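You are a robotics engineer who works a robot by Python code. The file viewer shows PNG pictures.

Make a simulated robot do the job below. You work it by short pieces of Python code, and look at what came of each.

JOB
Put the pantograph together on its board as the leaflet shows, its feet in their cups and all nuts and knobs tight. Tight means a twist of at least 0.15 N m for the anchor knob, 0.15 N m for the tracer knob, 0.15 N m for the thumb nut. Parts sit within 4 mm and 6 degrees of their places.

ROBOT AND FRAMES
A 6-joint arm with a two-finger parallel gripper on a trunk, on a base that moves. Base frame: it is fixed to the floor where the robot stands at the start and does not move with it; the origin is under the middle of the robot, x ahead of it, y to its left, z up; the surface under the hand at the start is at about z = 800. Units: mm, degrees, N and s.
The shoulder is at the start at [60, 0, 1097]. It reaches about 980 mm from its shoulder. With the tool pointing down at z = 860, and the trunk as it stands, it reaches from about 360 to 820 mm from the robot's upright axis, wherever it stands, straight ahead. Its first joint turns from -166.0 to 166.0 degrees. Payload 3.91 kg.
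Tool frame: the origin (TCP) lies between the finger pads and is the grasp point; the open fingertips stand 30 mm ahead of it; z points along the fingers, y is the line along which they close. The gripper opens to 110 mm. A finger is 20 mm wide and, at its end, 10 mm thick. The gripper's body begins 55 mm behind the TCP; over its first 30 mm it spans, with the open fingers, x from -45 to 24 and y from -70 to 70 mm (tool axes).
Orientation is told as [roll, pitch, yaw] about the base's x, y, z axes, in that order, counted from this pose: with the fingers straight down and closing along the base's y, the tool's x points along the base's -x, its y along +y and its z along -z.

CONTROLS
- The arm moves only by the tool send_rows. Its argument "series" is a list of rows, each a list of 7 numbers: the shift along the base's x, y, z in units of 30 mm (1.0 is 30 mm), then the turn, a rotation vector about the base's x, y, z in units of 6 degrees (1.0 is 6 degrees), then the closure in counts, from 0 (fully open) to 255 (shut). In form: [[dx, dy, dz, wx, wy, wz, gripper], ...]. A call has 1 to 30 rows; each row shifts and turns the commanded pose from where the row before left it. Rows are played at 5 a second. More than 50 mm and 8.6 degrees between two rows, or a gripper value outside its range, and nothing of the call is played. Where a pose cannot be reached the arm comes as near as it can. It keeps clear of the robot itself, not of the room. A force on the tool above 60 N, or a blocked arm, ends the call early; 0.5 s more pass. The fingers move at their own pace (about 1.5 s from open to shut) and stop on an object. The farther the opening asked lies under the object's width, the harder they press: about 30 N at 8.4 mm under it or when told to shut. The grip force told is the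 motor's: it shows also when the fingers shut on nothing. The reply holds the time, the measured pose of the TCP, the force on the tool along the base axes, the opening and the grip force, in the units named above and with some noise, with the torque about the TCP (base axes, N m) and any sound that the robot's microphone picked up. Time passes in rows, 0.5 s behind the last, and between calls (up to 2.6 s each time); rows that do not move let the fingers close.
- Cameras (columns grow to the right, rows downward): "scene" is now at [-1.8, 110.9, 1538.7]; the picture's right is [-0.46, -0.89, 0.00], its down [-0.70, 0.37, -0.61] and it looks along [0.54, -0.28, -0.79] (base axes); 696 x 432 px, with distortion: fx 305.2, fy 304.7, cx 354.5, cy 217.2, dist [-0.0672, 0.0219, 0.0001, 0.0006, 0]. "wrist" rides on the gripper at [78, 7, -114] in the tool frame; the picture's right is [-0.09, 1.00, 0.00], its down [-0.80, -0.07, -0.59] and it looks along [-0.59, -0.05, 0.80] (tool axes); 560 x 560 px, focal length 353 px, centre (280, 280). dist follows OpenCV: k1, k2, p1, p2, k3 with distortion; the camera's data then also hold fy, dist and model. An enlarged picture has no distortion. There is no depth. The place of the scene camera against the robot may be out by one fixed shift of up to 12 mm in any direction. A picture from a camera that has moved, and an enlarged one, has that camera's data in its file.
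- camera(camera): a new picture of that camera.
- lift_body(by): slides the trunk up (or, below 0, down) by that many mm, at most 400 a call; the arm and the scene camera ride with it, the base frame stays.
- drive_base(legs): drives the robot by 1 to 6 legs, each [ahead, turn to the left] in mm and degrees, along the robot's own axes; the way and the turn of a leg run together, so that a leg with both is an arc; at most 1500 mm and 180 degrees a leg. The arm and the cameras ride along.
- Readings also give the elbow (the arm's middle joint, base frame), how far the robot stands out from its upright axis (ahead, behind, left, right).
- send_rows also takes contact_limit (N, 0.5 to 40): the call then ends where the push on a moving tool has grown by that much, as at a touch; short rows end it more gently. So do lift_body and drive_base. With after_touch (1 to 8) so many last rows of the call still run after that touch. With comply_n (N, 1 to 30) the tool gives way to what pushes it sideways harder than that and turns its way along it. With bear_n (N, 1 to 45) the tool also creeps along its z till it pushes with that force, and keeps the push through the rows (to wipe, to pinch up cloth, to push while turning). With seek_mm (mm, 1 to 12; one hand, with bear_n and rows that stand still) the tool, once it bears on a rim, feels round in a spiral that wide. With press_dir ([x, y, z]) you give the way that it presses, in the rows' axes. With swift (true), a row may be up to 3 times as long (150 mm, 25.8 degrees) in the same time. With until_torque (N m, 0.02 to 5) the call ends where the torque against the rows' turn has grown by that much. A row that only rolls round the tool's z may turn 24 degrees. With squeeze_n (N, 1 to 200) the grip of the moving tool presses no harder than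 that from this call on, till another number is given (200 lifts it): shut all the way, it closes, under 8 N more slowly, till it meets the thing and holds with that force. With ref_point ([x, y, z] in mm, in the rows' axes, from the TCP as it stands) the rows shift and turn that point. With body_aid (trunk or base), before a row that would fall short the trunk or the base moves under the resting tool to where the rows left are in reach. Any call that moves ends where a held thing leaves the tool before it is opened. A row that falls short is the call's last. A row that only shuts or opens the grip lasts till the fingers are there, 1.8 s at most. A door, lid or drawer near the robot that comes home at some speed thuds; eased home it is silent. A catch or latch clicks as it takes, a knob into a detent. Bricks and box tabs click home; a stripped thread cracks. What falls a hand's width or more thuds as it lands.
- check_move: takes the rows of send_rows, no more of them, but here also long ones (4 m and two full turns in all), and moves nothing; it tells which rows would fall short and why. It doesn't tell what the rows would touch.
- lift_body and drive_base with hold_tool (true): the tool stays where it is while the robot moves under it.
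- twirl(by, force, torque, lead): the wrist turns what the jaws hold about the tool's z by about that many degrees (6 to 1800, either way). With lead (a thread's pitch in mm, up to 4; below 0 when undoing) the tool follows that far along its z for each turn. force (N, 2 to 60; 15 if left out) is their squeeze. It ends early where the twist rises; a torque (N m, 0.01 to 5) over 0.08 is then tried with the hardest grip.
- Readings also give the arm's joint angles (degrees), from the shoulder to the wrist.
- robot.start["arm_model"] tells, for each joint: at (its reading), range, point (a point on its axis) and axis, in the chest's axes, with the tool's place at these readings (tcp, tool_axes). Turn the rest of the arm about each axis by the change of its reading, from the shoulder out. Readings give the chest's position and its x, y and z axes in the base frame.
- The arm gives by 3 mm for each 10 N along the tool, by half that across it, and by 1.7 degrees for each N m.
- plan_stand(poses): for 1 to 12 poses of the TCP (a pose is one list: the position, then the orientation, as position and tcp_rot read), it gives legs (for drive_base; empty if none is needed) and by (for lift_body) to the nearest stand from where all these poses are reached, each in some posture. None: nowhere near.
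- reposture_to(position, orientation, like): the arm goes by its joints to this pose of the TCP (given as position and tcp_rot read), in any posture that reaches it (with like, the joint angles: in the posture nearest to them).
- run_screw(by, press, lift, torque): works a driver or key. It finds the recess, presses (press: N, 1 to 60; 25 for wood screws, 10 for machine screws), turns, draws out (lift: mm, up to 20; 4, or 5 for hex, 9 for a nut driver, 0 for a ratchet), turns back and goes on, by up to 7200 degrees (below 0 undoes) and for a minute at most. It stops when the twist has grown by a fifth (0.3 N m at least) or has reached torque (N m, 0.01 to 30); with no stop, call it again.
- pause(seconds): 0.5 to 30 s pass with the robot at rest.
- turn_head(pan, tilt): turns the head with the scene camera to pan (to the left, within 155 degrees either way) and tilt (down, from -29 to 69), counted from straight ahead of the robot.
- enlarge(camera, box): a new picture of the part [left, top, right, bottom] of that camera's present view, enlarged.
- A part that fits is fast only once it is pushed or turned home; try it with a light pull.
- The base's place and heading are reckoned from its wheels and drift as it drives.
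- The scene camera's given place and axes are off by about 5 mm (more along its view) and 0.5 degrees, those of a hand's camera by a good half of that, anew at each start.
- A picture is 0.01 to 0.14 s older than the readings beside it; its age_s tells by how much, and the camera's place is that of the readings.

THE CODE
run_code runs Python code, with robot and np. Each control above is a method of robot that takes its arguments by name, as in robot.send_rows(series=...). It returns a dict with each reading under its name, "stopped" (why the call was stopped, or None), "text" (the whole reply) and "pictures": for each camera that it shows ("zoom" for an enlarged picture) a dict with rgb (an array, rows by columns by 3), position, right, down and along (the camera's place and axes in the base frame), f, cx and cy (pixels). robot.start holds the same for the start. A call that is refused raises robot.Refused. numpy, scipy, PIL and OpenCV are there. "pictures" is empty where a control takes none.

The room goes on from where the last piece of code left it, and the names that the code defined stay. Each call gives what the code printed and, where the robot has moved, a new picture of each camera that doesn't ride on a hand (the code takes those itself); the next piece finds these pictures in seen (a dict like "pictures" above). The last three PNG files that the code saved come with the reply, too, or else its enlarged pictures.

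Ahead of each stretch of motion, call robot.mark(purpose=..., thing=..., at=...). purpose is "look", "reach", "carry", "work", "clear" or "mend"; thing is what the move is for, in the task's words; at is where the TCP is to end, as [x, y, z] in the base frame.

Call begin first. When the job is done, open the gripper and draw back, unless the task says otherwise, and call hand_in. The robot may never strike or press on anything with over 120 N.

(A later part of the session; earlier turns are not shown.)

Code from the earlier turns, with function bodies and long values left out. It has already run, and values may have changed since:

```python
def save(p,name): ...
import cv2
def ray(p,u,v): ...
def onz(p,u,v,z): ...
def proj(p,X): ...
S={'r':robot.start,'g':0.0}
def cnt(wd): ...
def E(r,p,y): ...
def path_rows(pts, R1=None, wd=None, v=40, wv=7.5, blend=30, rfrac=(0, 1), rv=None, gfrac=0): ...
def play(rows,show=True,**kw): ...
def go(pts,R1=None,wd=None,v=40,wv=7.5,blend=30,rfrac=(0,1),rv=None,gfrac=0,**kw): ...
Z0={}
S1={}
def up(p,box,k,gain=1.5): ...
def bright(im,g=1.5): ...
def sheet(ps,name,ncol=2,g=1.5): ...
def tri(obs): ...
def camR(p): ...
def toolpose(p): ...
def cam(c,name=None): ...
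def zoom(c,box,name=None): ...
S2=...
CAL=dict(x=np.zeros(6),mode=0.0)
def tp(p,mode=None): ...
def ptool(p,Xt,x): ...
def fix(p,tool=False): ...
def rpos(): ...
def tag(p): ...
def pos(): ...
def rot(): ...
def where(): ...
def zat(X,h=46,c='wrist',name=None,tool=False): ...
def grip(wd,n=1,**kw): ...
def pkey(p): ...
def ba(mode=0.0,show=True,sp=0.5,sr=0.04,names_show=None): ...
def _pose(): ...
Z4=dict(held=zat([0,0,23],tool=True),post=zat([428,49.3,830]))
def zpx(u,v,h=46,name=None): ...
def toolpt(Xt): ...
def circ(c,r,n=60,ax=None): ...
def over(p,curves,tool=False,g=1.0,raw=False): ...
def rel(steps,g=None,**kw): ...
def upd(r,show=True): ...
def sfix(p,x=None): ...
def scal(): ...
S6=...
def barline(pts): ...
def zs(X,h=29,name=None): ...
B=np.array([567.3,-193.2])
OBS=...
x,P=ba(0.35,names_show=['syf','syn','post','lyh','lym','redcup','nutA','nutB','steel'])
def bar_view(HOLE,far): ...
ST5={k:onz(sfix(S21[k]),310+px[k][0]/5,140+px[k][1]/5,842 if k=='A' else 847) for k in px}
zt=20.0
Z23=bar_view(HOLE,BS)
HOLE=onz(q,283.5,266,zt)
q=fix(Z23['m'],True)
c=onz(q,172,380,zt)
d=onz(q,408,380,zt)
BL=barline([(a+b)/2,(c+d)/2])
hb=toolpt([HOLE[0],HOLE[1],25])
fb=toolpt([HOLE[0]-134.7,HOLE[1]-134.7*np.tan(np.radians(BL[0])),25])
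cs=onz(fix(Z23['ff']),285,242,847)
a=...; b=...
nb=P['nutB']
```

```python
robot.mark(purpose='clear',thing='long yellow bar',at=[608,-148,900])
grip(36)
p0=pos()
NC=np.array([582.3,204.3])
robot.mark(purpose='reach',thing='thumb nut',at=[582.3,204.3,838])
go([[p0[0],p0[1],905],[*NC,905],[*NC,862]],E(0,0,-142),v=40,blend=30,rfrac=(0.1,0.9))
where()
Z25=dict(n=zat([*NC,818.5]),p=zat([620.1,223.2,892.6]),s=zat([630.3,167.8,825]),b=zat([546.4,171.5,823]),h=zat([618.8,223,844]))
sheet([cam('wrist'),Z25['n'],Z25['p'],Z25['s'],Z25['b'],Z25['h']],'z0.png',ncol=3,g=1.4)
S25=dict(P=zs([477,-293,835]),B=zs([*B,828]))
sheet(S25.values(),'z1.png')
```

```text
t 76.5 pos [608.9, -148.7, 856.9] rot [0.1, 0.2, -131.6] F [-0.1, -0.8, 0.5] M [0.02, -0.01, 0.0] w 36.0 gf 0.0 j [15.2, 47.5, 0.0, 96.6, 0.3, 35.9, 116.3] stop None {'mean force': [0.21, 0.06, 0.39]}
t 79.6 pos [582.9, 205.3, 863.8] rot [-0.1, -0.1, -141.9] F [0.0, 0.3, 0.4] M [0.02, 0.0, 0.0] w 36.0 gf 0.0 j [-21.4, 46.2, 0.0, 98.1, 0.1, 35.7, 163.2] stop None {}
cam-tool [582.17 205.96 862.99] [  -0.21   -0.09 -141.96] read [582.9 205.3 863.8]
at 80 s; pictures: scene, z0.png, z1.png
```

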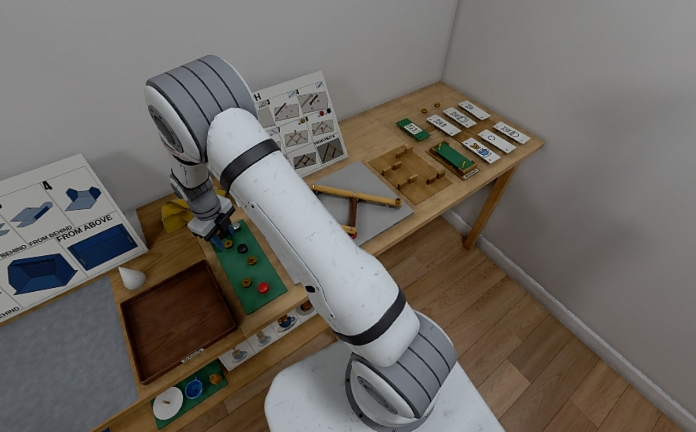

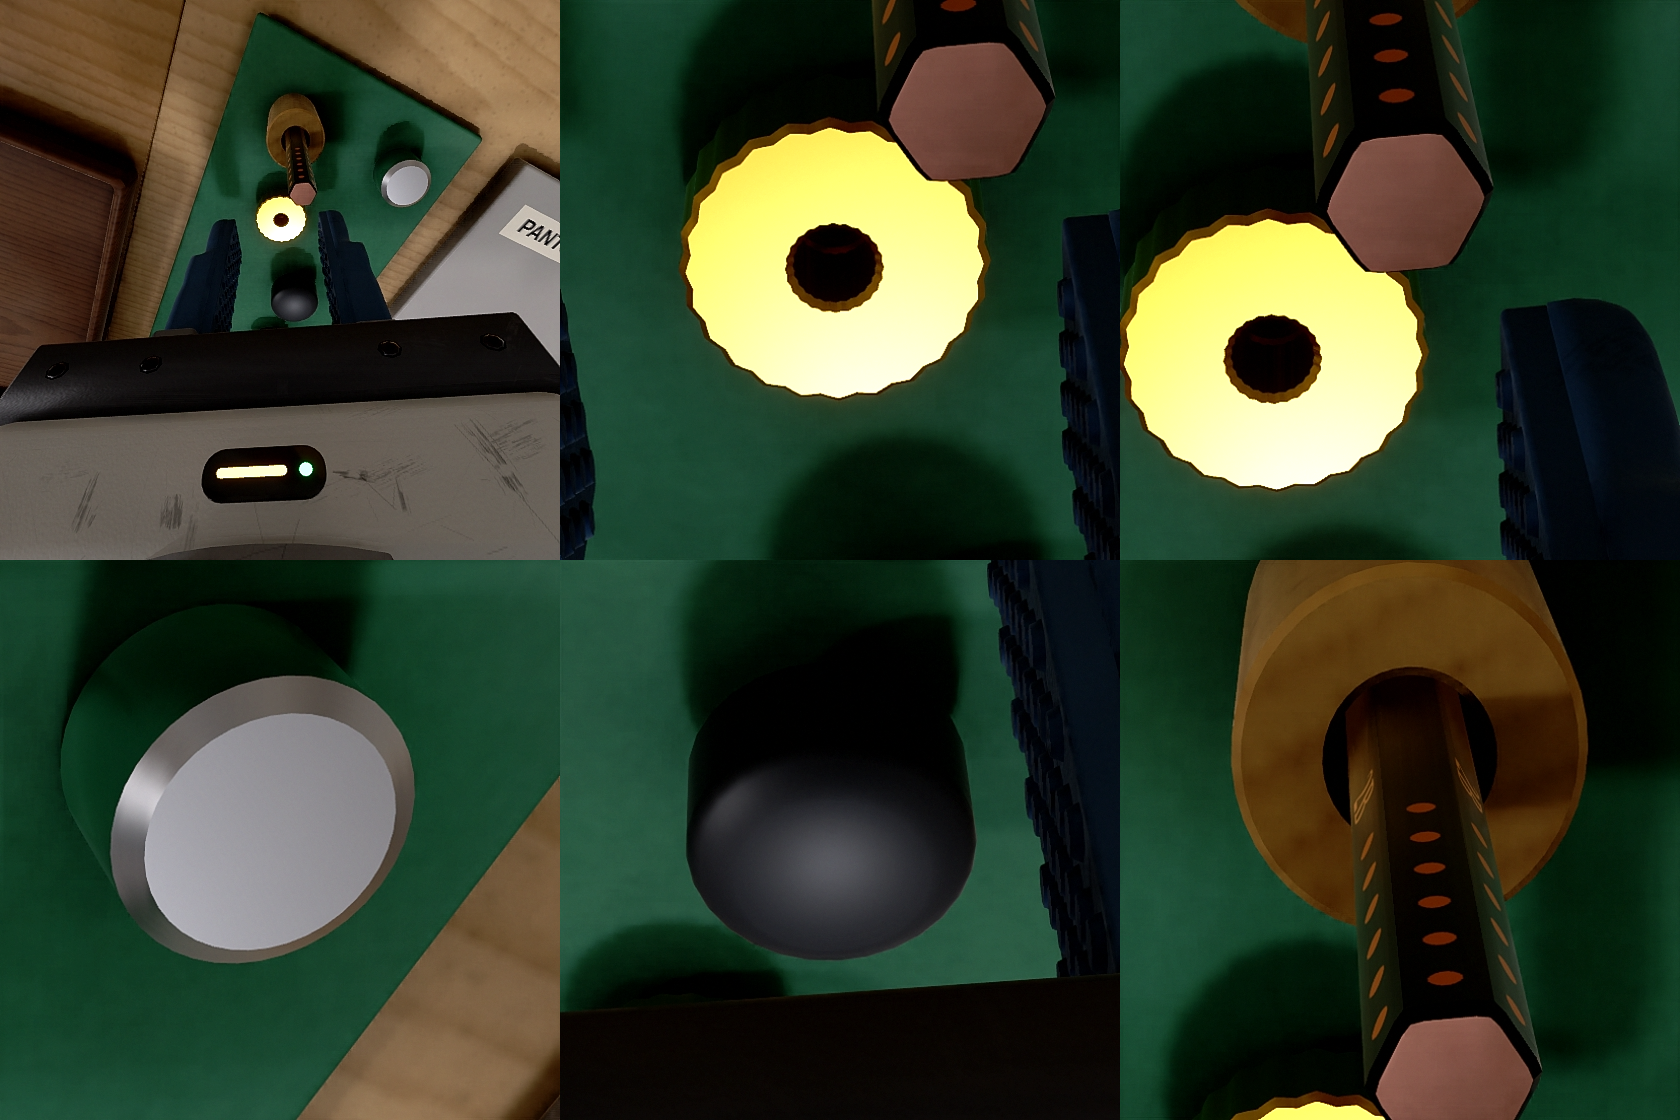

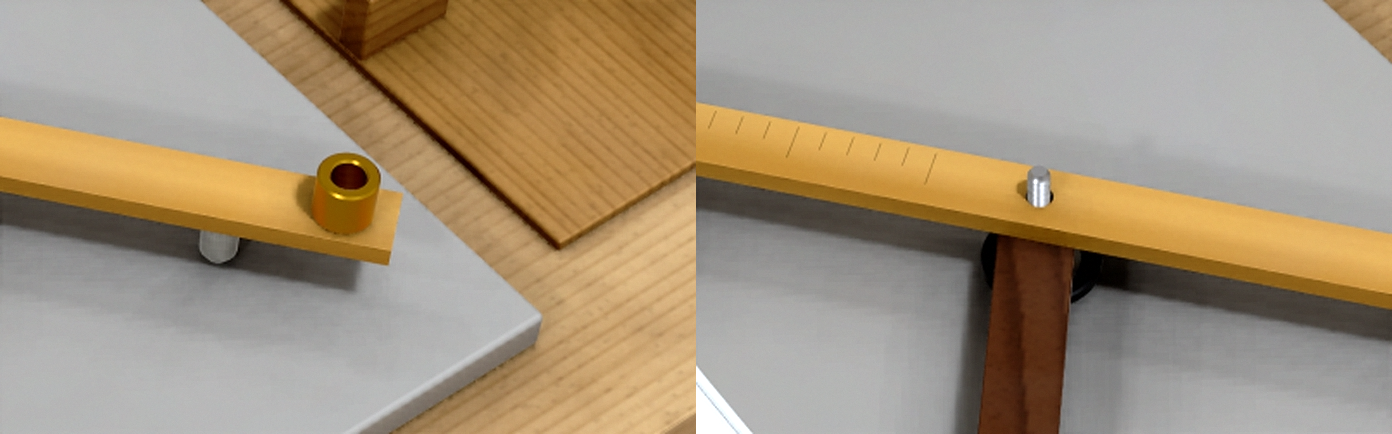

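```python
OBS+=[('nutC',Z0['nutC'],280,289),('nutC',Z25['n'],274.5,267.5),('steel',Z25['s'],270,271),('pencil',Z0['pencil'],299,430),('pencil',Z25['p'],286,203),('holder',Z0['pencil'],280,256),('holder',Z25['h'],290,196)]
x,P=ba(0.35,names_show=['nutC','post','nutA','nutB','steel','pencil','holder']); CAL['x']=x
t,R=_pose(); zt=t[2]+CAL['e'][pkey(Z25['n'])][2]-P['nutC'][2]; q=fix(Z25['n'],True)
print(onz(q,274.5,267.5,zt),np.linalg.norm(onz(q,119,271,zt+.5)-onz(q,431,260,zt+.5)))
```

```text
mode 0.35 cost 39.0 dof 55 cal [ 1.26  0.62  0.34  0.1   0.01  0.32  0.72 -0.25 -0.01] sd [0.38 0.21 0.63 0.1  0.06 0.05]
   holder [622.35 223.45 839.6 ] [0.39 0.34 0.86] res [ 0.5 -0.2  0.2  0.1]
   nutA [442.06 190.69 818.64] [0.36 0.34 0.94] res [-0.1  0.5 -0.1 -0.3]
   nutB [499.76 159.28 818.55] [0.46 0.31 0.96] res [ 0. -0.  0.  0.]
   nutC [582.93 204.39 818.55] [0.37 0.33 0.83] res [ 0.1 -0.   0.   0. ]
   pencil [622.4  223.4  890.33] [0.41 0.35 0.77] res [ 0.1 -0.   0.   0. ]
   post [427.4   49.37 841.62] [0.26 0.27 0.75] res [ 0.  -0.4  0.1 -0.8  0.   0.1  0.4  0.5]
   steel [630.32 168.06 824.96] [0.37 0.33 0.82] res [ 0.1 -0.2 -0.   0.2 -0.   0. ]
[[-0.34 -0.07 -0.24 -0.    0.   -0.  ]
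 [ 0.34  0.21  0.88 -0.02 -0.    0.04]
 [ 0.59 -0.25 -0.02 -0.   -0.01 -0.  ]
 [-0.12  0.22  0.15  0.    0.   -0.01]
 [-0.08  0.25  0.28 -0.   -0.    0.  ]
 [-0.03 -0.2  -0.29 -0.    0.   -0.  ]
 [ 0.12  0.48 -0.89  0.02  0.   -0.03]
 [ 0.1  -0.73  0.12 -0.   -0.   -0.  ]]
[ 0.08  1.24 44.56] 25.405400518799787
at 80 s; pictures: none, as the robot has not moved
```

```python
r=rel([(0.55,-0.75,-5,0.1,0.05,0),(0,0,-5),(0,0,-5),(0,0,-4.5),(0,0,-3),(0,0,-2)],contact_limit=4)
where()
def nutfit(p):
    # centre of the nut's top face (bright yellow) from its outline
    im=p['rgb'].astype(int); m=((im[...,0]>55)&(im[...,0]>im[...,2]+25)&(im[...,0]>=im[...,1]-8)).astype(np.uint8)
    return m
Z26=dict(n=zat([0,0,20],tool=True))
t,R=_pose()
sheet([over(Z26['n'],[circ([0,0,t[2]-818.55],4,n=24),circ([0,0,t[2]-818.55],12.5,n=36)],tool=True)],'z0.png',ncol=1,g=1.4)
```

```text
t 81.2 pos [583.3, 202.4, 839.0] rot [-0.1, -0.1, -141.9] F [0.1, 0.0, -0.2] M [0.01, 0.03, 0.02] w 36.0 gf 0.0 j [-21.2, 48.8, 0.0, 97.9, 0.2, 33.3, 163.0] stop None {}
cam-tool [582.91 203.31 838.62] [  -0.09   -0.08 -142.02] read [583.3 202.4 839. ]
at 81 s; pictures: scene, z0.png
```

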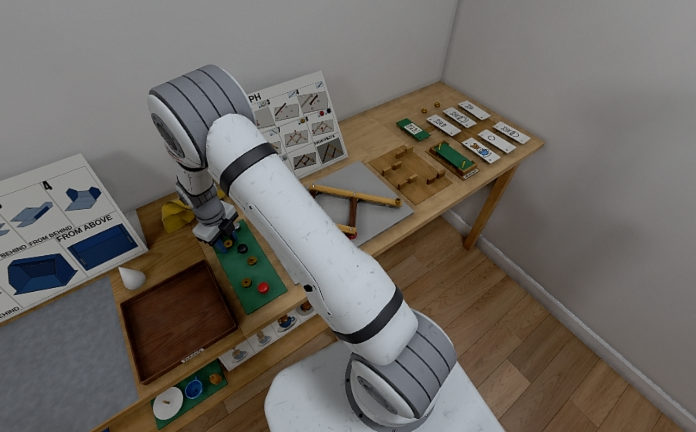

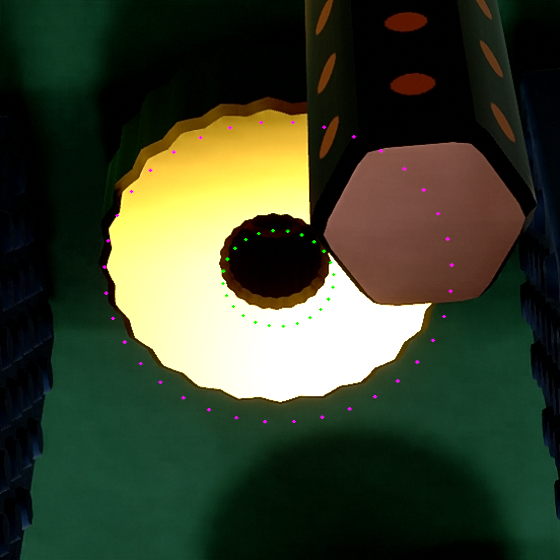

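```python
play([[0.55/30,0.8/30,-0.3/30,0,0,0,cnt(36)],[0,0,0,0,0,0,255]])
where()
Z27=dict(n=zat([0,0,20],tool=True))
t,R=_pose()
sheet([over(Z27['n'],[circ([0,0,t[2]-818.55],4,n=24),circ([0,0,t[2]-818.55],12.5,n=36)],tool=True)],'z0.png',ncol=1,g=1.4)
```

```text
t 81.9 pos [582.8, 204.1, 837.0] rot [-0.1, -0.1, -141.9] F [-0.6, 0.1, 0.3] M [0.04, 0.0, 0.03] w 23.3 gf 30.3 j [-21.3, 49.0, 0.0, 97.7, 0.1, 33.3, 163.1] stop None {}
cam-tool [583.17 205.17 838.53] [  -0.04    0.04 -141.99] read [582.8 204.1 837. ]
at 82 s; pictures: scene, z0.png
```

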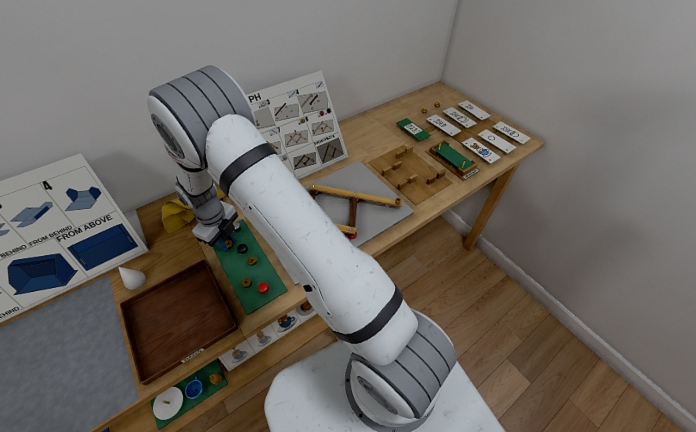

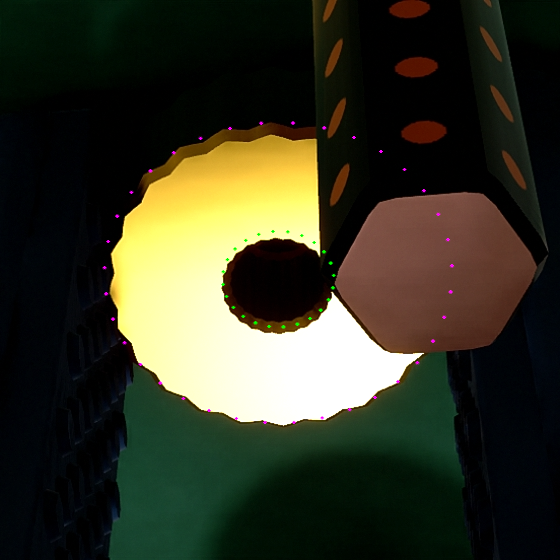

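```python
CS=np.array([657.5,-93.0]); BS=np.array([567.6,-193.0]); MS=np.array([542.8,-21.8]); RS=np.array([452.6,-122.1]); AS=np.array([427.4,49.35])
robot.mark(purpose='carry',thing='thumb nut',at=[657.5,-93.0,879])
p0=pos()
def rvto(yaw,dyaw=None):
    # rotation vector to an upright hand at this yaw, going the way that joint 7 allows
    e=rot().as_euler('xyz',degrees=True); j=S['r']['joint angles']; y0=-j[0]-j[6]; y0=e[2]+360*round((y0-e[2])/360)
    return np.array([0,0,yaw-y0])
def goyaw(pts,yaw,**kw):
    rv=rvto(yaw); kk={k:kw.pop(k) for k in list(kw) if k in('wd','v','wv','blend','rfrac','gfrac')}
    rows=path_rows(pts,rv=rv,**kk)
    z=_pose()[1][:,2]; tilt=np.degrees(np.cross(z,[0,0,-1]))*0.6
    rows[0][3]+=tilt[0]/6; rows[0][4]+=tilt[1]/6
    return play(rows,**kw)
goyaw([[p0[0],p0[1],912],[*CS,908]],30,v=36,wv=8.4,blend=25,rfrac=(0.13,1))
where()
def stud_view(Sxy,zs_=847,ztop=20):
    Z=dict(s=zat([*Sxy,zs_]),n=zat([0,0,ztop+3],tool=True))
    sheet([over(Z['s'],[circ([*Sxy,zs_],1.85,n=16)]),over(Z['n'],[circ([0,0,ztop],4,n=24),circ([0,0,ztop],12.5,n=36),circ([0,0,ztop+12],12.5,n=36)],tool=True)],'z0.png',g=1.4); return Z
Z28=stud_view(CS)
```

```text
t 87.5 pos [657.9, -95.1, 906.7] rot [0.0, 0.0, 30.3] F [0.5, -0.1, -0.1] M [0.04, 0.04, -0.02] w 23.2 gf 29.8 j [9.0, 46.3, 0.0, 88.4, -0.1, 45.2, -39.3] stop None {}
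cam-tool [657.18 -94.62 907.76] [-0.06  0.05 30.23] read [657.9 -95.1 906.7]
at 88 s; pictures: scene, z0.png
```

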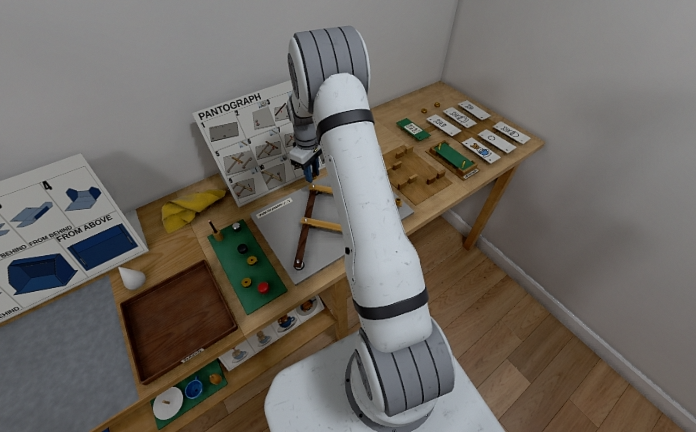

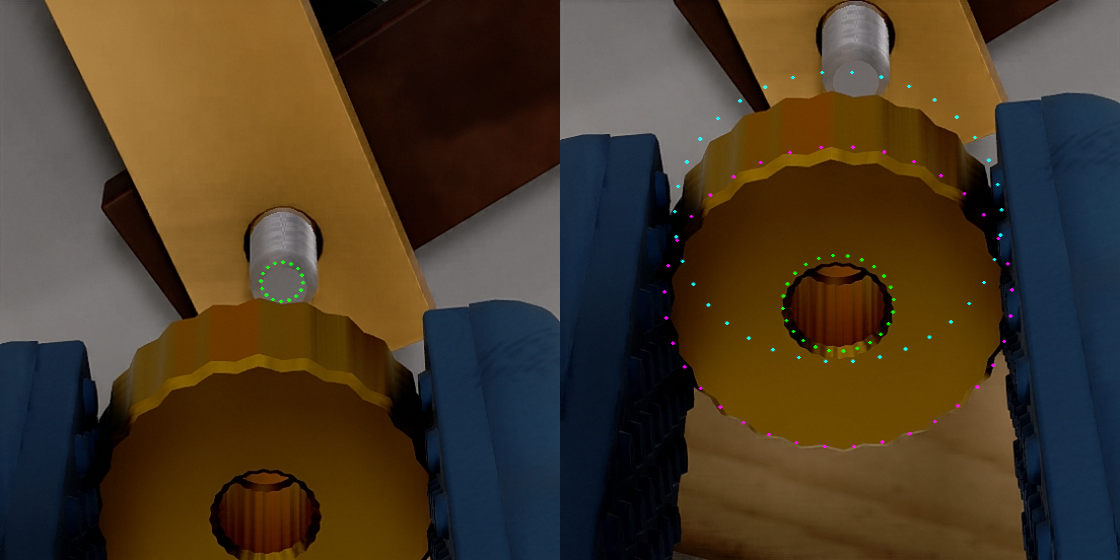

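```python
sm=onz(fix(Z28['s']),283,286,847); nh=onz(fix(Z28['n'],True),277.5,310,20); nb=toolpt([nh[0],nh[1],32]); d=(sm-nb)[:2]; print(sm,nh,nb,d)
d*=0.75
r=rel([(d[0],d[1],-5),(0,0,-5),(0,0,-5),(0,0,-5),(0,0,-4),(0,0,-2.5),(0,0,-1.5)]+[(0,0,-1.2)]*8,contact_limit=3)
where()
def nut_view(Sxy,ztop=20,name='z0.png'):
    Z=dict(n=zat([0,0,ztop+8],tool=True,h=52),s=zs([*Sxy,845]))
    sheet([over(Z['n'],[circ([0,0,ztop],4,n=24),circ([*Sxy,847],1.85,n=16)],tool=True),Z['s']],name,g=1.5); return Z
Z29=nut_view(CS)
```

```text
[657.85 -92.7  847.  ] [-0.54 -0.07 20.  ] [657.67 -94.46 875.76] [0.17 1.76]
t 91.2 pos [657.1, -93.9, 871.9] rot [-0.2, 0.2, 30.1] F [0.1, -0.3, 0.0] M [-0.03, 0.04, -0.02] w 23.2 gf 30.0 j [8.9, 49.7, 0.0, 88.4, -0.1, 42.0, -39.0] stop stopped in row 15: the force on the tool changed by as much as was asked; the commanded pose now lies on the row's line, as far along as the tool got {}
cam-tool [657.23 -92.87 871.84] [-0.11 -0.07 30.15] read [657.1 -93.9 871.9]
at 91 s; pictures: scene, z0.png
```

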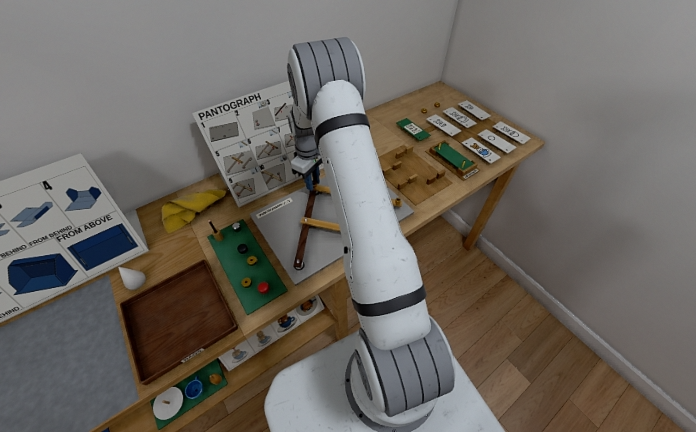

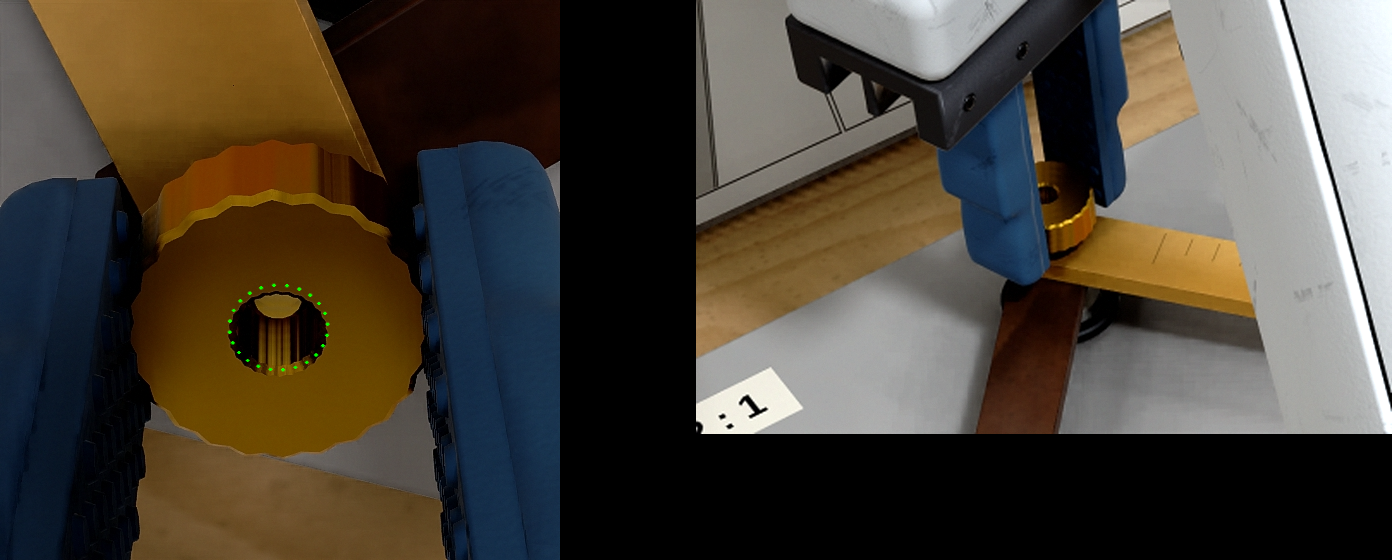

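```python
robot.mark(purpose='work',thing='thumb nut',at=[657.3,-92.9,869])
r=robot.twirl(by=1080,force=15,torque=0.24,lead=1.0); upd(r); print(r['text'])
where()
Z30=nut_view(CS)
```

```text
t 130.3 pos [659.0, -93.5, 868.4] rot [0.0, -0.6, -149.9] F [-0.7, -1.0, -0.1] M [0.01, -0.01, 0.0] w 37.6 gf 0.1 j [8.7, 50.1, 0.0, 88.0, -0.4, 42.2, 141.5] stop None {'mean force': [-0.58, 0.09, 0.3], 'fingers rolled': 1080.0, 'strokes': 7}
clock: 130.3
position: [659.0, -93.5, 868.4]
tcp_rot: [0.0, -0.6, -149.9]
wrist_force: [-0.7, -1.0, -0.1]
mean force: [-0.58, 0.09, 0.3]
moment: [0.01, -0.01, 0.0]
width: 37.6
grasp_force: 0.1
joint angles: [8.7, 50.1, 0.0, 88.0, -0.4, 42.2, 141.5]
elbow: [386.6, -49.8, 1327.4]
trunk travel left (down, up): [-522.0, 88.0]
robot x, y, heading: [2.7, 1.0, -0.1]
stands out: [756.0, 260.0, 263.0, 263.0]
chest position: [-0.1, -0.1, 1097.6]
chest axes: [[1.0, 0.0, -0.0002], [0.0, 1.0, 0.0], [0.0002, 0.0, 1.0]]
head pan, tilt: [-27.7, 52.4]
fingers rolled: 1080.0
strokes: 7
cam-tool [657.78 -92.3  869.12] [   0.02   -0.52 -149.93] read [659.  -93.5 868.4]
at 130 s; pictures: scene, z0.png
```

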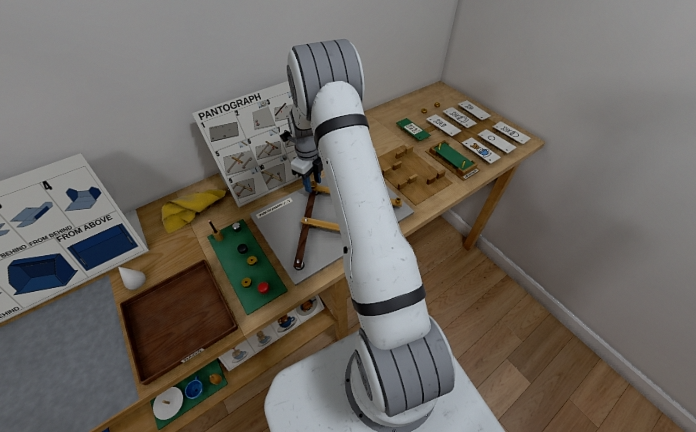

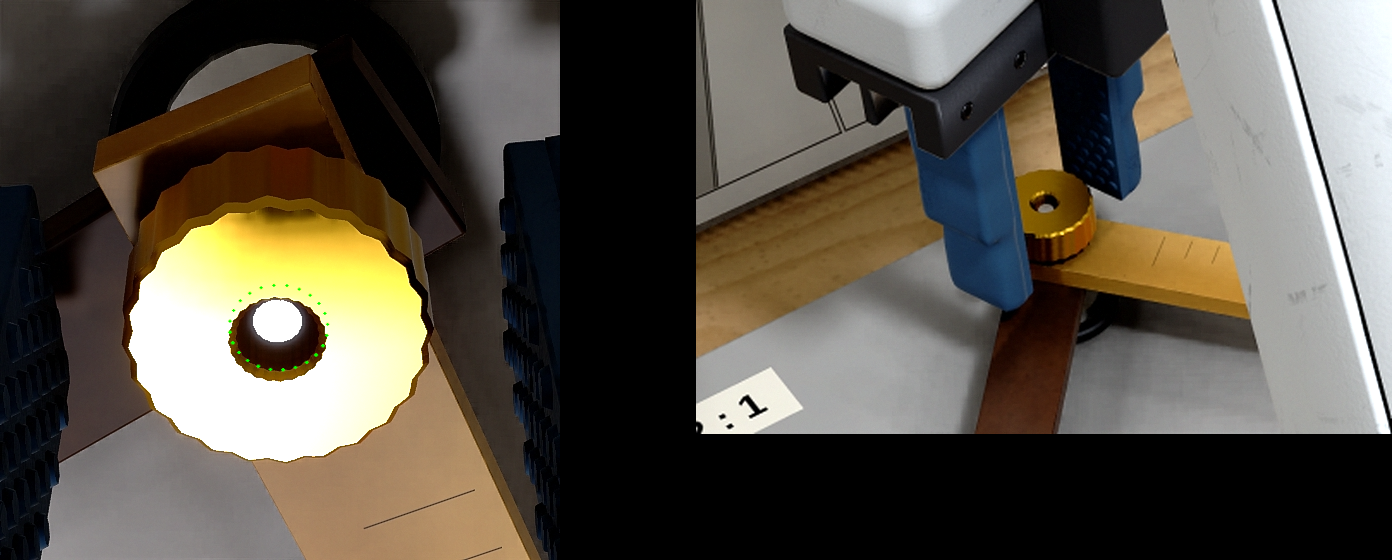

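```python
r=robot.twirl(by=720,force=15,torque=0.24,lead=1.0); upd(r); print(r['text'].split('head pan')[1])
where()
Z31=nut_view(CS)
```

```text
t 156.6 pos [656.3, -92.6, 868.2] rot [-0.3, 0.6, 4.9] F [1.2, -0.5, 0.2] M [-0.01, 0.02, -0.01] w 37.2 gf 0.0 j [8.7, 50.0, 0.0, 88.4, -0.6, 42.0, -13.2] stop the twist at the wrist rose to the torque asked for {'mean force': [0.07, 0.22, 0.24], 'fingers rolled': 205.0, 'strokes': 5}
, tilt: [-27.7, 52.4]
fingers rolled: 205.0
strokes: 5
stopped: the twist at the wrist rose to the torque asked for
cam-tool [656.   -91.35 867.61] [-0.29  0.26  4.79] read [656.3 -92.6 868.2]
at 157 s; pictures: scene, z0.png
```

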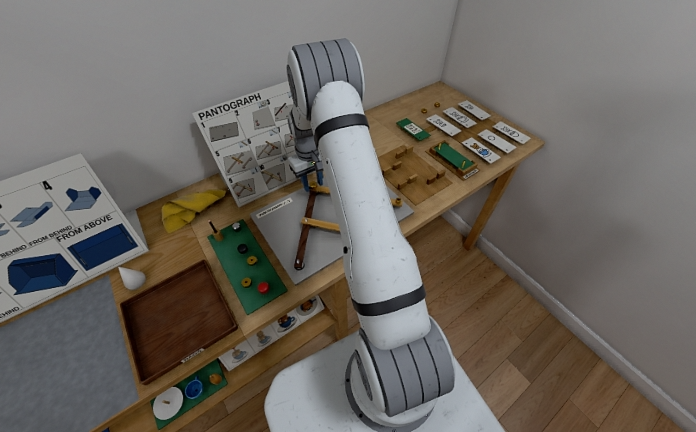

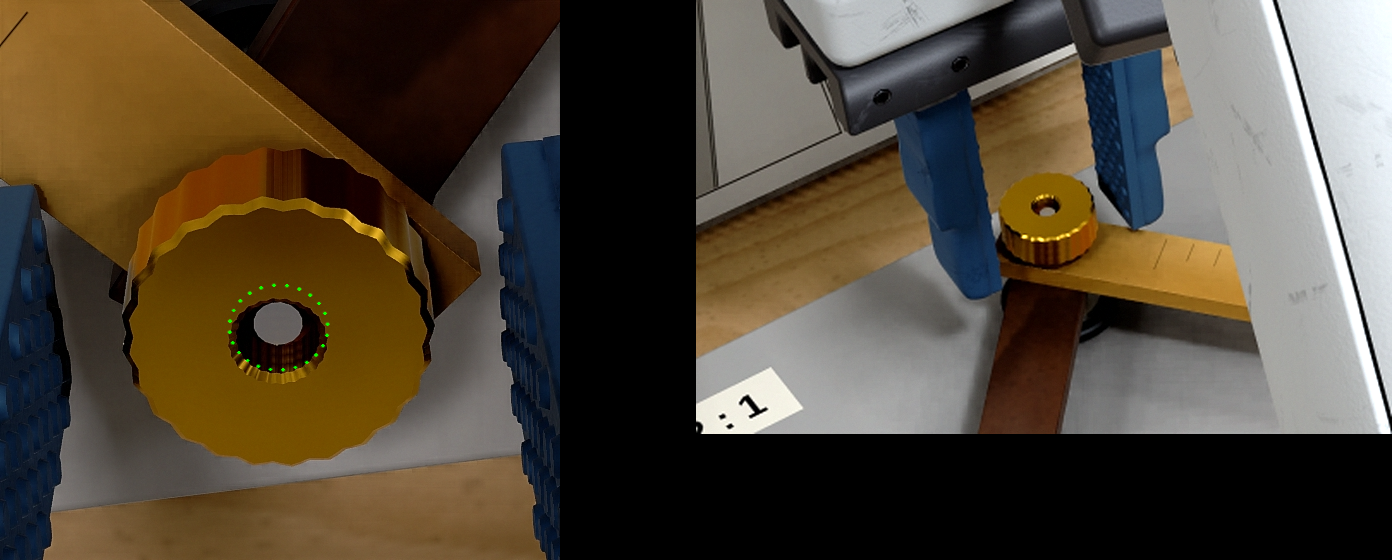

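```python
robot.mark(purpose='reach',thing='thumb nut',at=[499.8,159.3,840])
NB=P['nutB'][:2].copy()
p0=pos()
goyaw([[p0[0],p0[1],905],[*NB,900],[*NB,860]],15,wd=37,v=38,blend=28,rfrac=(0.1,0.9))
where()
def pick_view(Nxy,ztop=818.55,r=12.5):
    Z=zat([*Nxy,ztop]); sheet([cam('wrist'),over(Z,[circ([*Nxy,ztop],4,n=24),circ([*Nxy,ztop],r,n=36)])],'z0.png',g=1.4); return Z
Z32=pick_view(NB)
sheet([zs([*CS,830]),zs([*BS,830])],'z1.png')
```

```text
t 159.6 pos [501.0, 158.6, 861.6] rot [0.1, 0.2, 15.3] F [-0.7, -0.6, 0.5] M [0.03, 0.0, 0.0] w 37.2 gf 0.0 j [-19.7, 38.5, 0.0, 116.5, 0.1, 25.3, 4.3] stop None {}
cam-tool [500.68 158.53 861.66] [-0.01  0.23 15.23] read [501.  158.6 861.6]
at 160 s; pictures: scene, z0.png, z1.png
```

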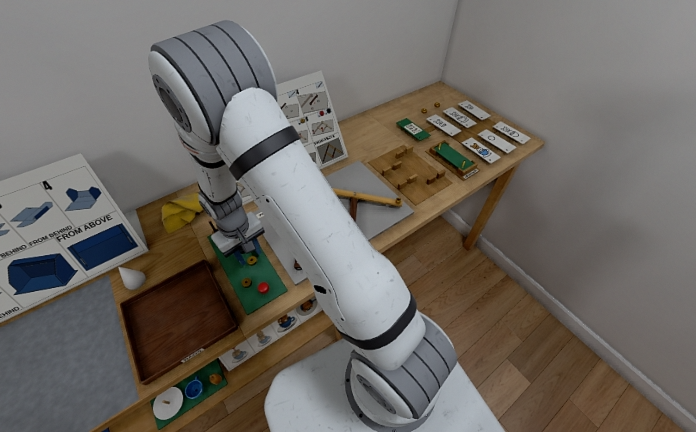

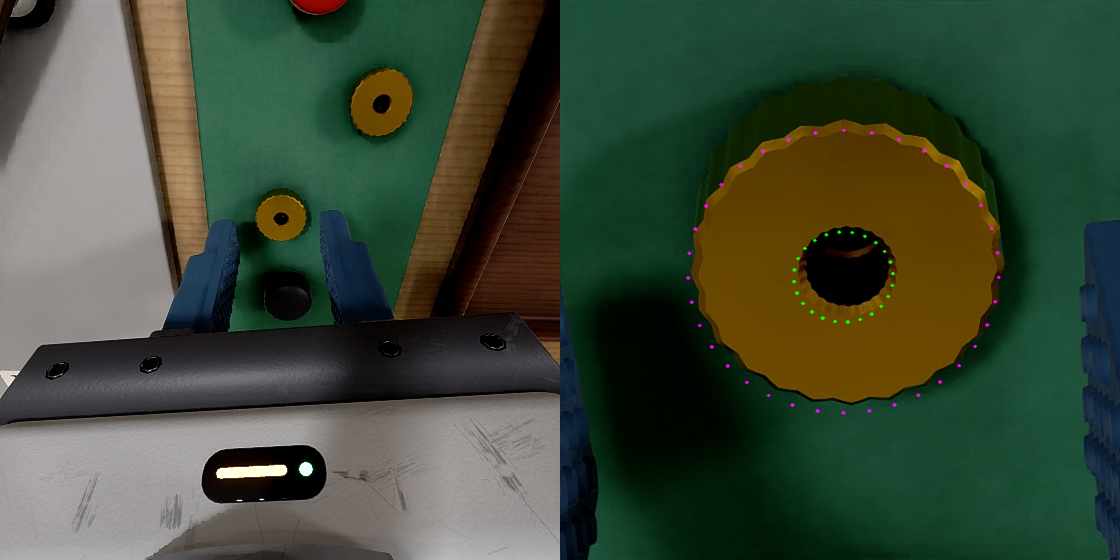

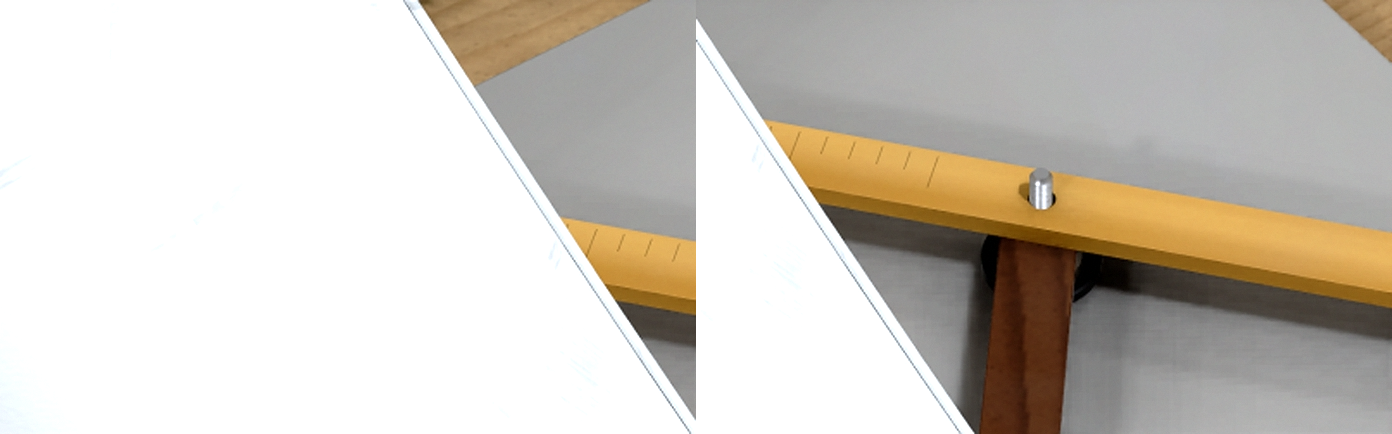

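```python
Z32a=zat([*P['nutA'][:2],818.55]); Z32b=zat([546.4,171.5,823])
def pick(Z,u,v,ztop,zgrip,gain=0.7,sq=200):
    m=onz(fix(Z),u,v,ztop); t,R=_pose(); d=(m-toolpt([0,0,zgrip-ztop]))[:2]; print('seen',m,'d',d); d*=gain
    dz=zgrip-t[2]; n=int(np.ceil(-dz/4.8))
    r=rel([(d[0],d[1],dz/n)]+[(0,0,dz/n)]*(n-1),contact_limit=4)
    if r['stopped']: return None
    grip(0,squeeze_n=sq); return where()
p0=pick(Z32,287.5,270.5,818.55,840.2)
if p0 is not None:
    ZT=p0[2]-818.55
    robot.mark(purpose='carry',thing='thumb nut',at=[567.6,-193,874])
    goyaw([[p0[0],p0[1],912],[*BS,912]],25,v=38,blend=30,rfrac=(0.1,1))
    where(); Z33=stud_view(BS,ztop=ZT); print(ZT)
```

```text
seen [499.11 159.54 818.55] d [-1.48  1.03]
t 161.0 pos [499.3, 159.5, 839.4] rot [0.1, 0.2, 15.3] F [0.7, 0.7, 0.0] M [0.03, 0.04, -0.01] w 37.2 gf 0.0 j [-19.8, 41.2, 0.0, 116.5, 0.1, 22.6, 4.4] stop None {}
t 161.8 pos [499.5, 159.4, 839.2] rot [0.1, 0.2, 15.3] F [0.1, -0.2, 0.6] M [-0.01, -0.01, 0.01] w 23.2 gf 30.4 j [-19.8, 41.3, 0.0, 116.4, 0.1, 22.6, 4.4] stop None {'mean force': [0.16, 0.1, -0.01]}
cam-tool [498.64 159.21 839.63] [-0.01  0.25 15.18] read [499.5 159.4 839.2]
t 165.0 pos [566.7, -192.8, 913.5] rot [-0.2, 0.4, 25.3] F [-0.1, 0.0, -1.4] M [-0.01, 0.01, 0.01] w 23.5 gf 30.3 j [20.8, 39.1, 0.0, 102.1, -0.6, 39.0, -45.6] stop None {}
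cam-tool [ 567.43 -192.62  913.55] [-0.17  0.25 25.08] read [ 566.7 -192.8  913.5]
21.077025396407635
at 165 s; pictures: scene, z0.png
```

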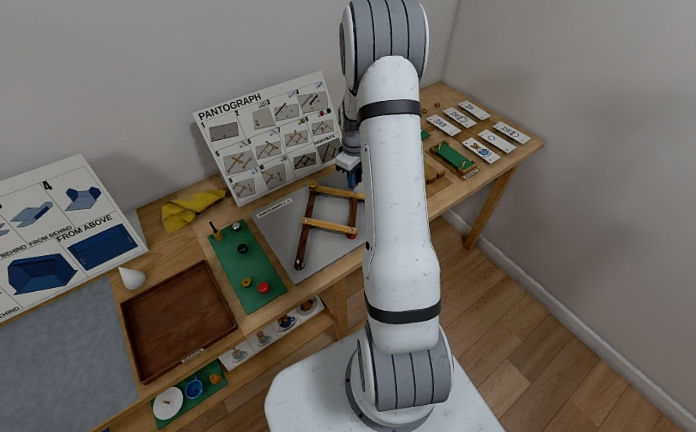

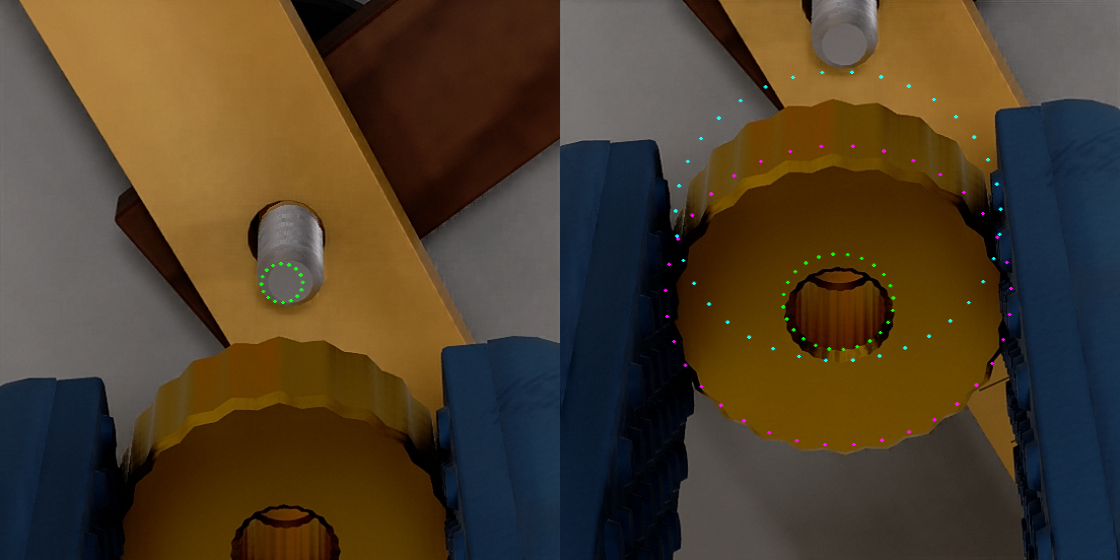

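```python
def seton(Z,su,sv,nu,nv,ztop,zbot,zs_=847,zend=None,gain=0.75,lim=3):
    sm=onz(fix(Z['s']),su,sv,zs_); nh=onz(fix(Z['n'],True),nu,nv,ztop); nb=toolpt([nh[0],nh[1],zbot]); d=(sm-nb)[:2]; print('stud',sm,'in hand',nh,'d',d); d*=gain
    gap=nb[2]-zs_-2; n=int(np.ceil(gap/4.9))
    zend=zs_-9.5 if zend is None else zend
    m=int(np.ceil((zs_+2-zend)/1.4))
    r=rel([(d[0],d[1],-gap/n)]+[(0,0,-gap/n)]*(n-1)+[(0,0,-(zs_+2-zend)/m)]*m,contact_limit=lim)
    where(); print('bottom at',toolpt([nh[0],nh[1],zbot])); return r
seton(Z33,289,282,279.5,315,ZT,ZT+12)
Z34=nut_view(BS,ZT)
```

```text
stud [ 567.31 -192.4   847.  ] in hand [-1.1   0.02 21.08] d [-1.02 -0.11]
t 167.3 pos [565.8, -192.9, 881.4] rot [-0.2, 0.4, 25.1] F [-0.9, -0.3, 1.2] M [0.01, 0.01, -0.02] w 23.5 gf 30.2 j [20.7, 42.5, 0.0, 102.0, -0.6, 35.6, -45.4] stop stopped in row 9: the force on the tool changed by as much as was asked; the commanded pose now lies on the row's line, as far along as the tool got {}
cam-tool [ 566.96 -192.36  880.81] [-0.23  0.25 25.27] read [ 565.8 -192.9  881.4]
bottom at [ 567.88 -192.05  847.73]
at 167 s; pictures: scene, z0.png
```

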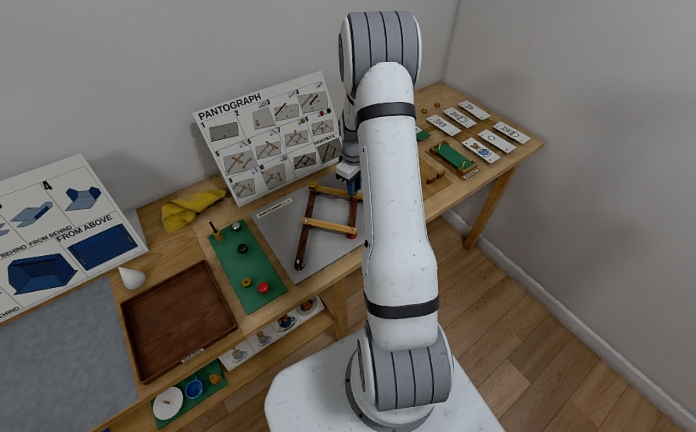

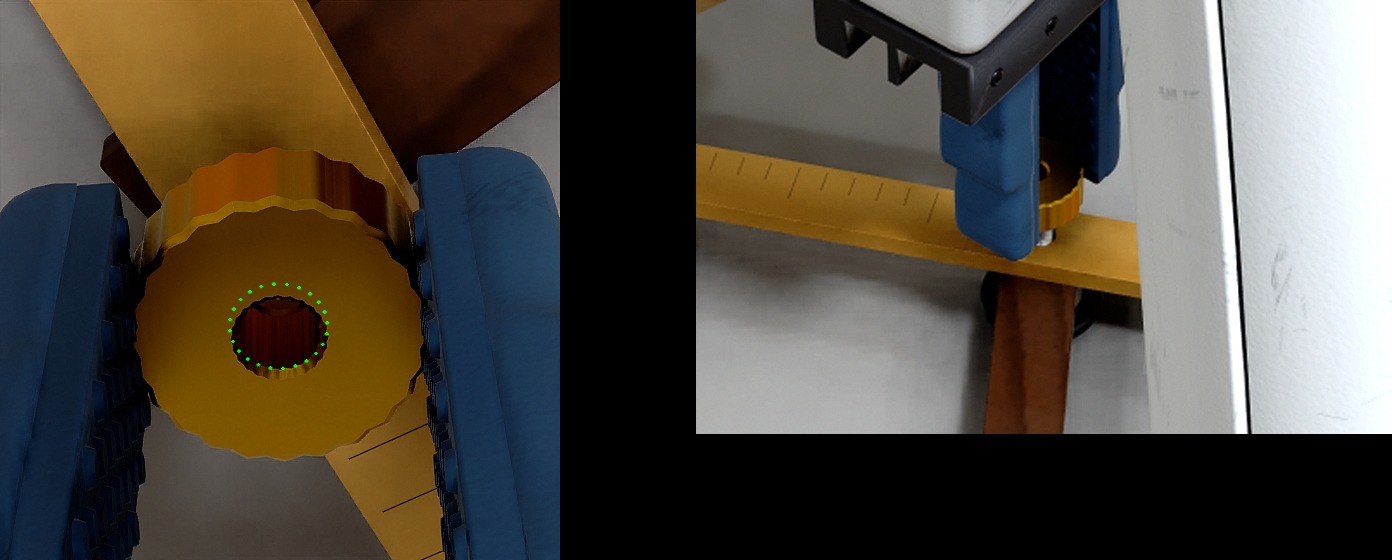

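```python
c1=onz(fix(Z33['s']),115,222,832); c2=onz(fix(Z34['n']),99.5,166,832); print(c1,c2)
c1b=onz(fix(Z33['s']),121,193,827); c2b=onz(fix(Z34['n']),105,136,827); print(c1b,c2b)
def warp(p,c,z,half=20,res=0.1):
    q=fix(p); g=np.arange(-half,half,res); X,Y=np.meshgrid(c[0]+g,c[1]+g)
    d=np.stack([X,Y,np.full_like(X,z)],-1)-q['position']; w=d@q['along']
    return cv2.remap(p['rgb'],(q['cx']+q['f']*(d@q['right'])/w-0.5).astype(np.float32),(q['cy']+q['f']*(d@q['down'])/w-0.5).astype(np.float32),cv2.INTER_LINEAR)
Z34['s2']=zat([*c1])
sheet([warp(Z33['s'],c1,832),warp(Z34['s2'],c1,832)],'z0.png',g=2)
print('stud now',np.array([567.31,-192.4])+(c2-c1)[:2],'nut',toolpt([-1.1,0,ZT+12]))
```

```text
[ 573.39 -207.85  832.  ] [ 571.72 -208.58  832.  ]
[ 572.43 -207.88  827.  ] [ 570.98 -208.67  827.  ]
stud now [ 565.64 -193.13] nut [ 567.88 -192.06  847.73]
at 167 s; pictures: z0.png
```

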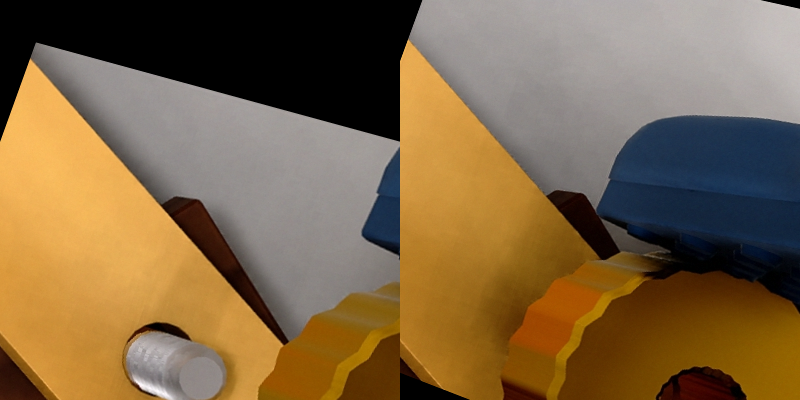

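```python
q=sfix(Z34['s']); sb=onz(q,349,237,837); print(sb)
def upo(p,curves,box,k,g=1.5):
    q=dict(p); q['rgb']=up(p,box,k,g); q['f']=p['f']*k; q['cx']=(p['cx']-box[0])*k; q['cy']=(p['cy']-box[1])*k
    return over(q,curves,raw=True)
sheet([upo(q,[circ(sb,3.5,n=24),circ([sb[0],sb[1],859],4,n=24),circ([sb[0],sb[1],858.5],12.5),circ([sb[0],sb[1],848],12.5)],[270,110,430,270],5)],'z0.png',ncol=1,g=1)
```

```text
[ 565.67 -193.48  837.  ]
at 167 s; pictures: z0.png
```

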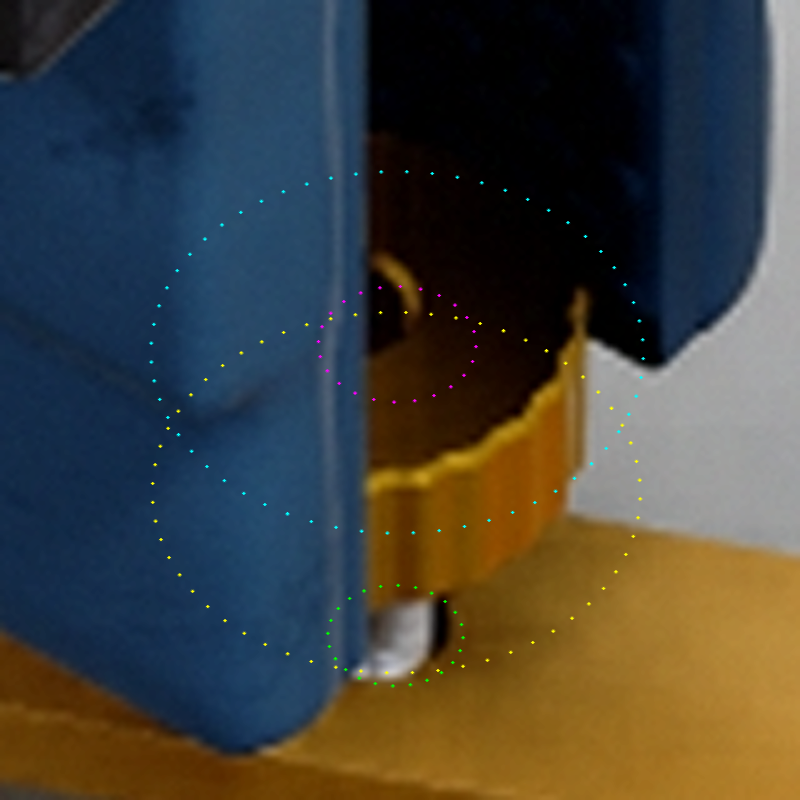

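```python
r=rel([(-2.2,-0.9,0.3),(0,0,-0.5)]+[(0,0,-1.4)]*7,contact_limit=3)
where(); print('nut',toolpt([-1.1,0,ZT+12]))
Z35=nut_view(BS,ZT)
```

```text
t 169.7 pos [566.2, -196.2, 875.2] rot [-0.1, 0.4, 25.1] F [0.4, 0.6, 1.4] M [0.02, 0.02, 0.01] w 23.5 gf 30.0 j [21.0, 43.2, 0.0, 102.3, -0.6, 34.8, -45.7] stop stopped in row 9: the force on the tool changed by as much as was asked; the commanded pose now lies on the row's line, as far along as the tool got {}
cam-tool [ 564.92 -194.93  874.54] [-0.14  0.32 25.14] read [ 566.2 -196.2  875.2]
nut [ 565.78 -194.62  841.45]
at 170 s; pictures: scene, z0.png
```

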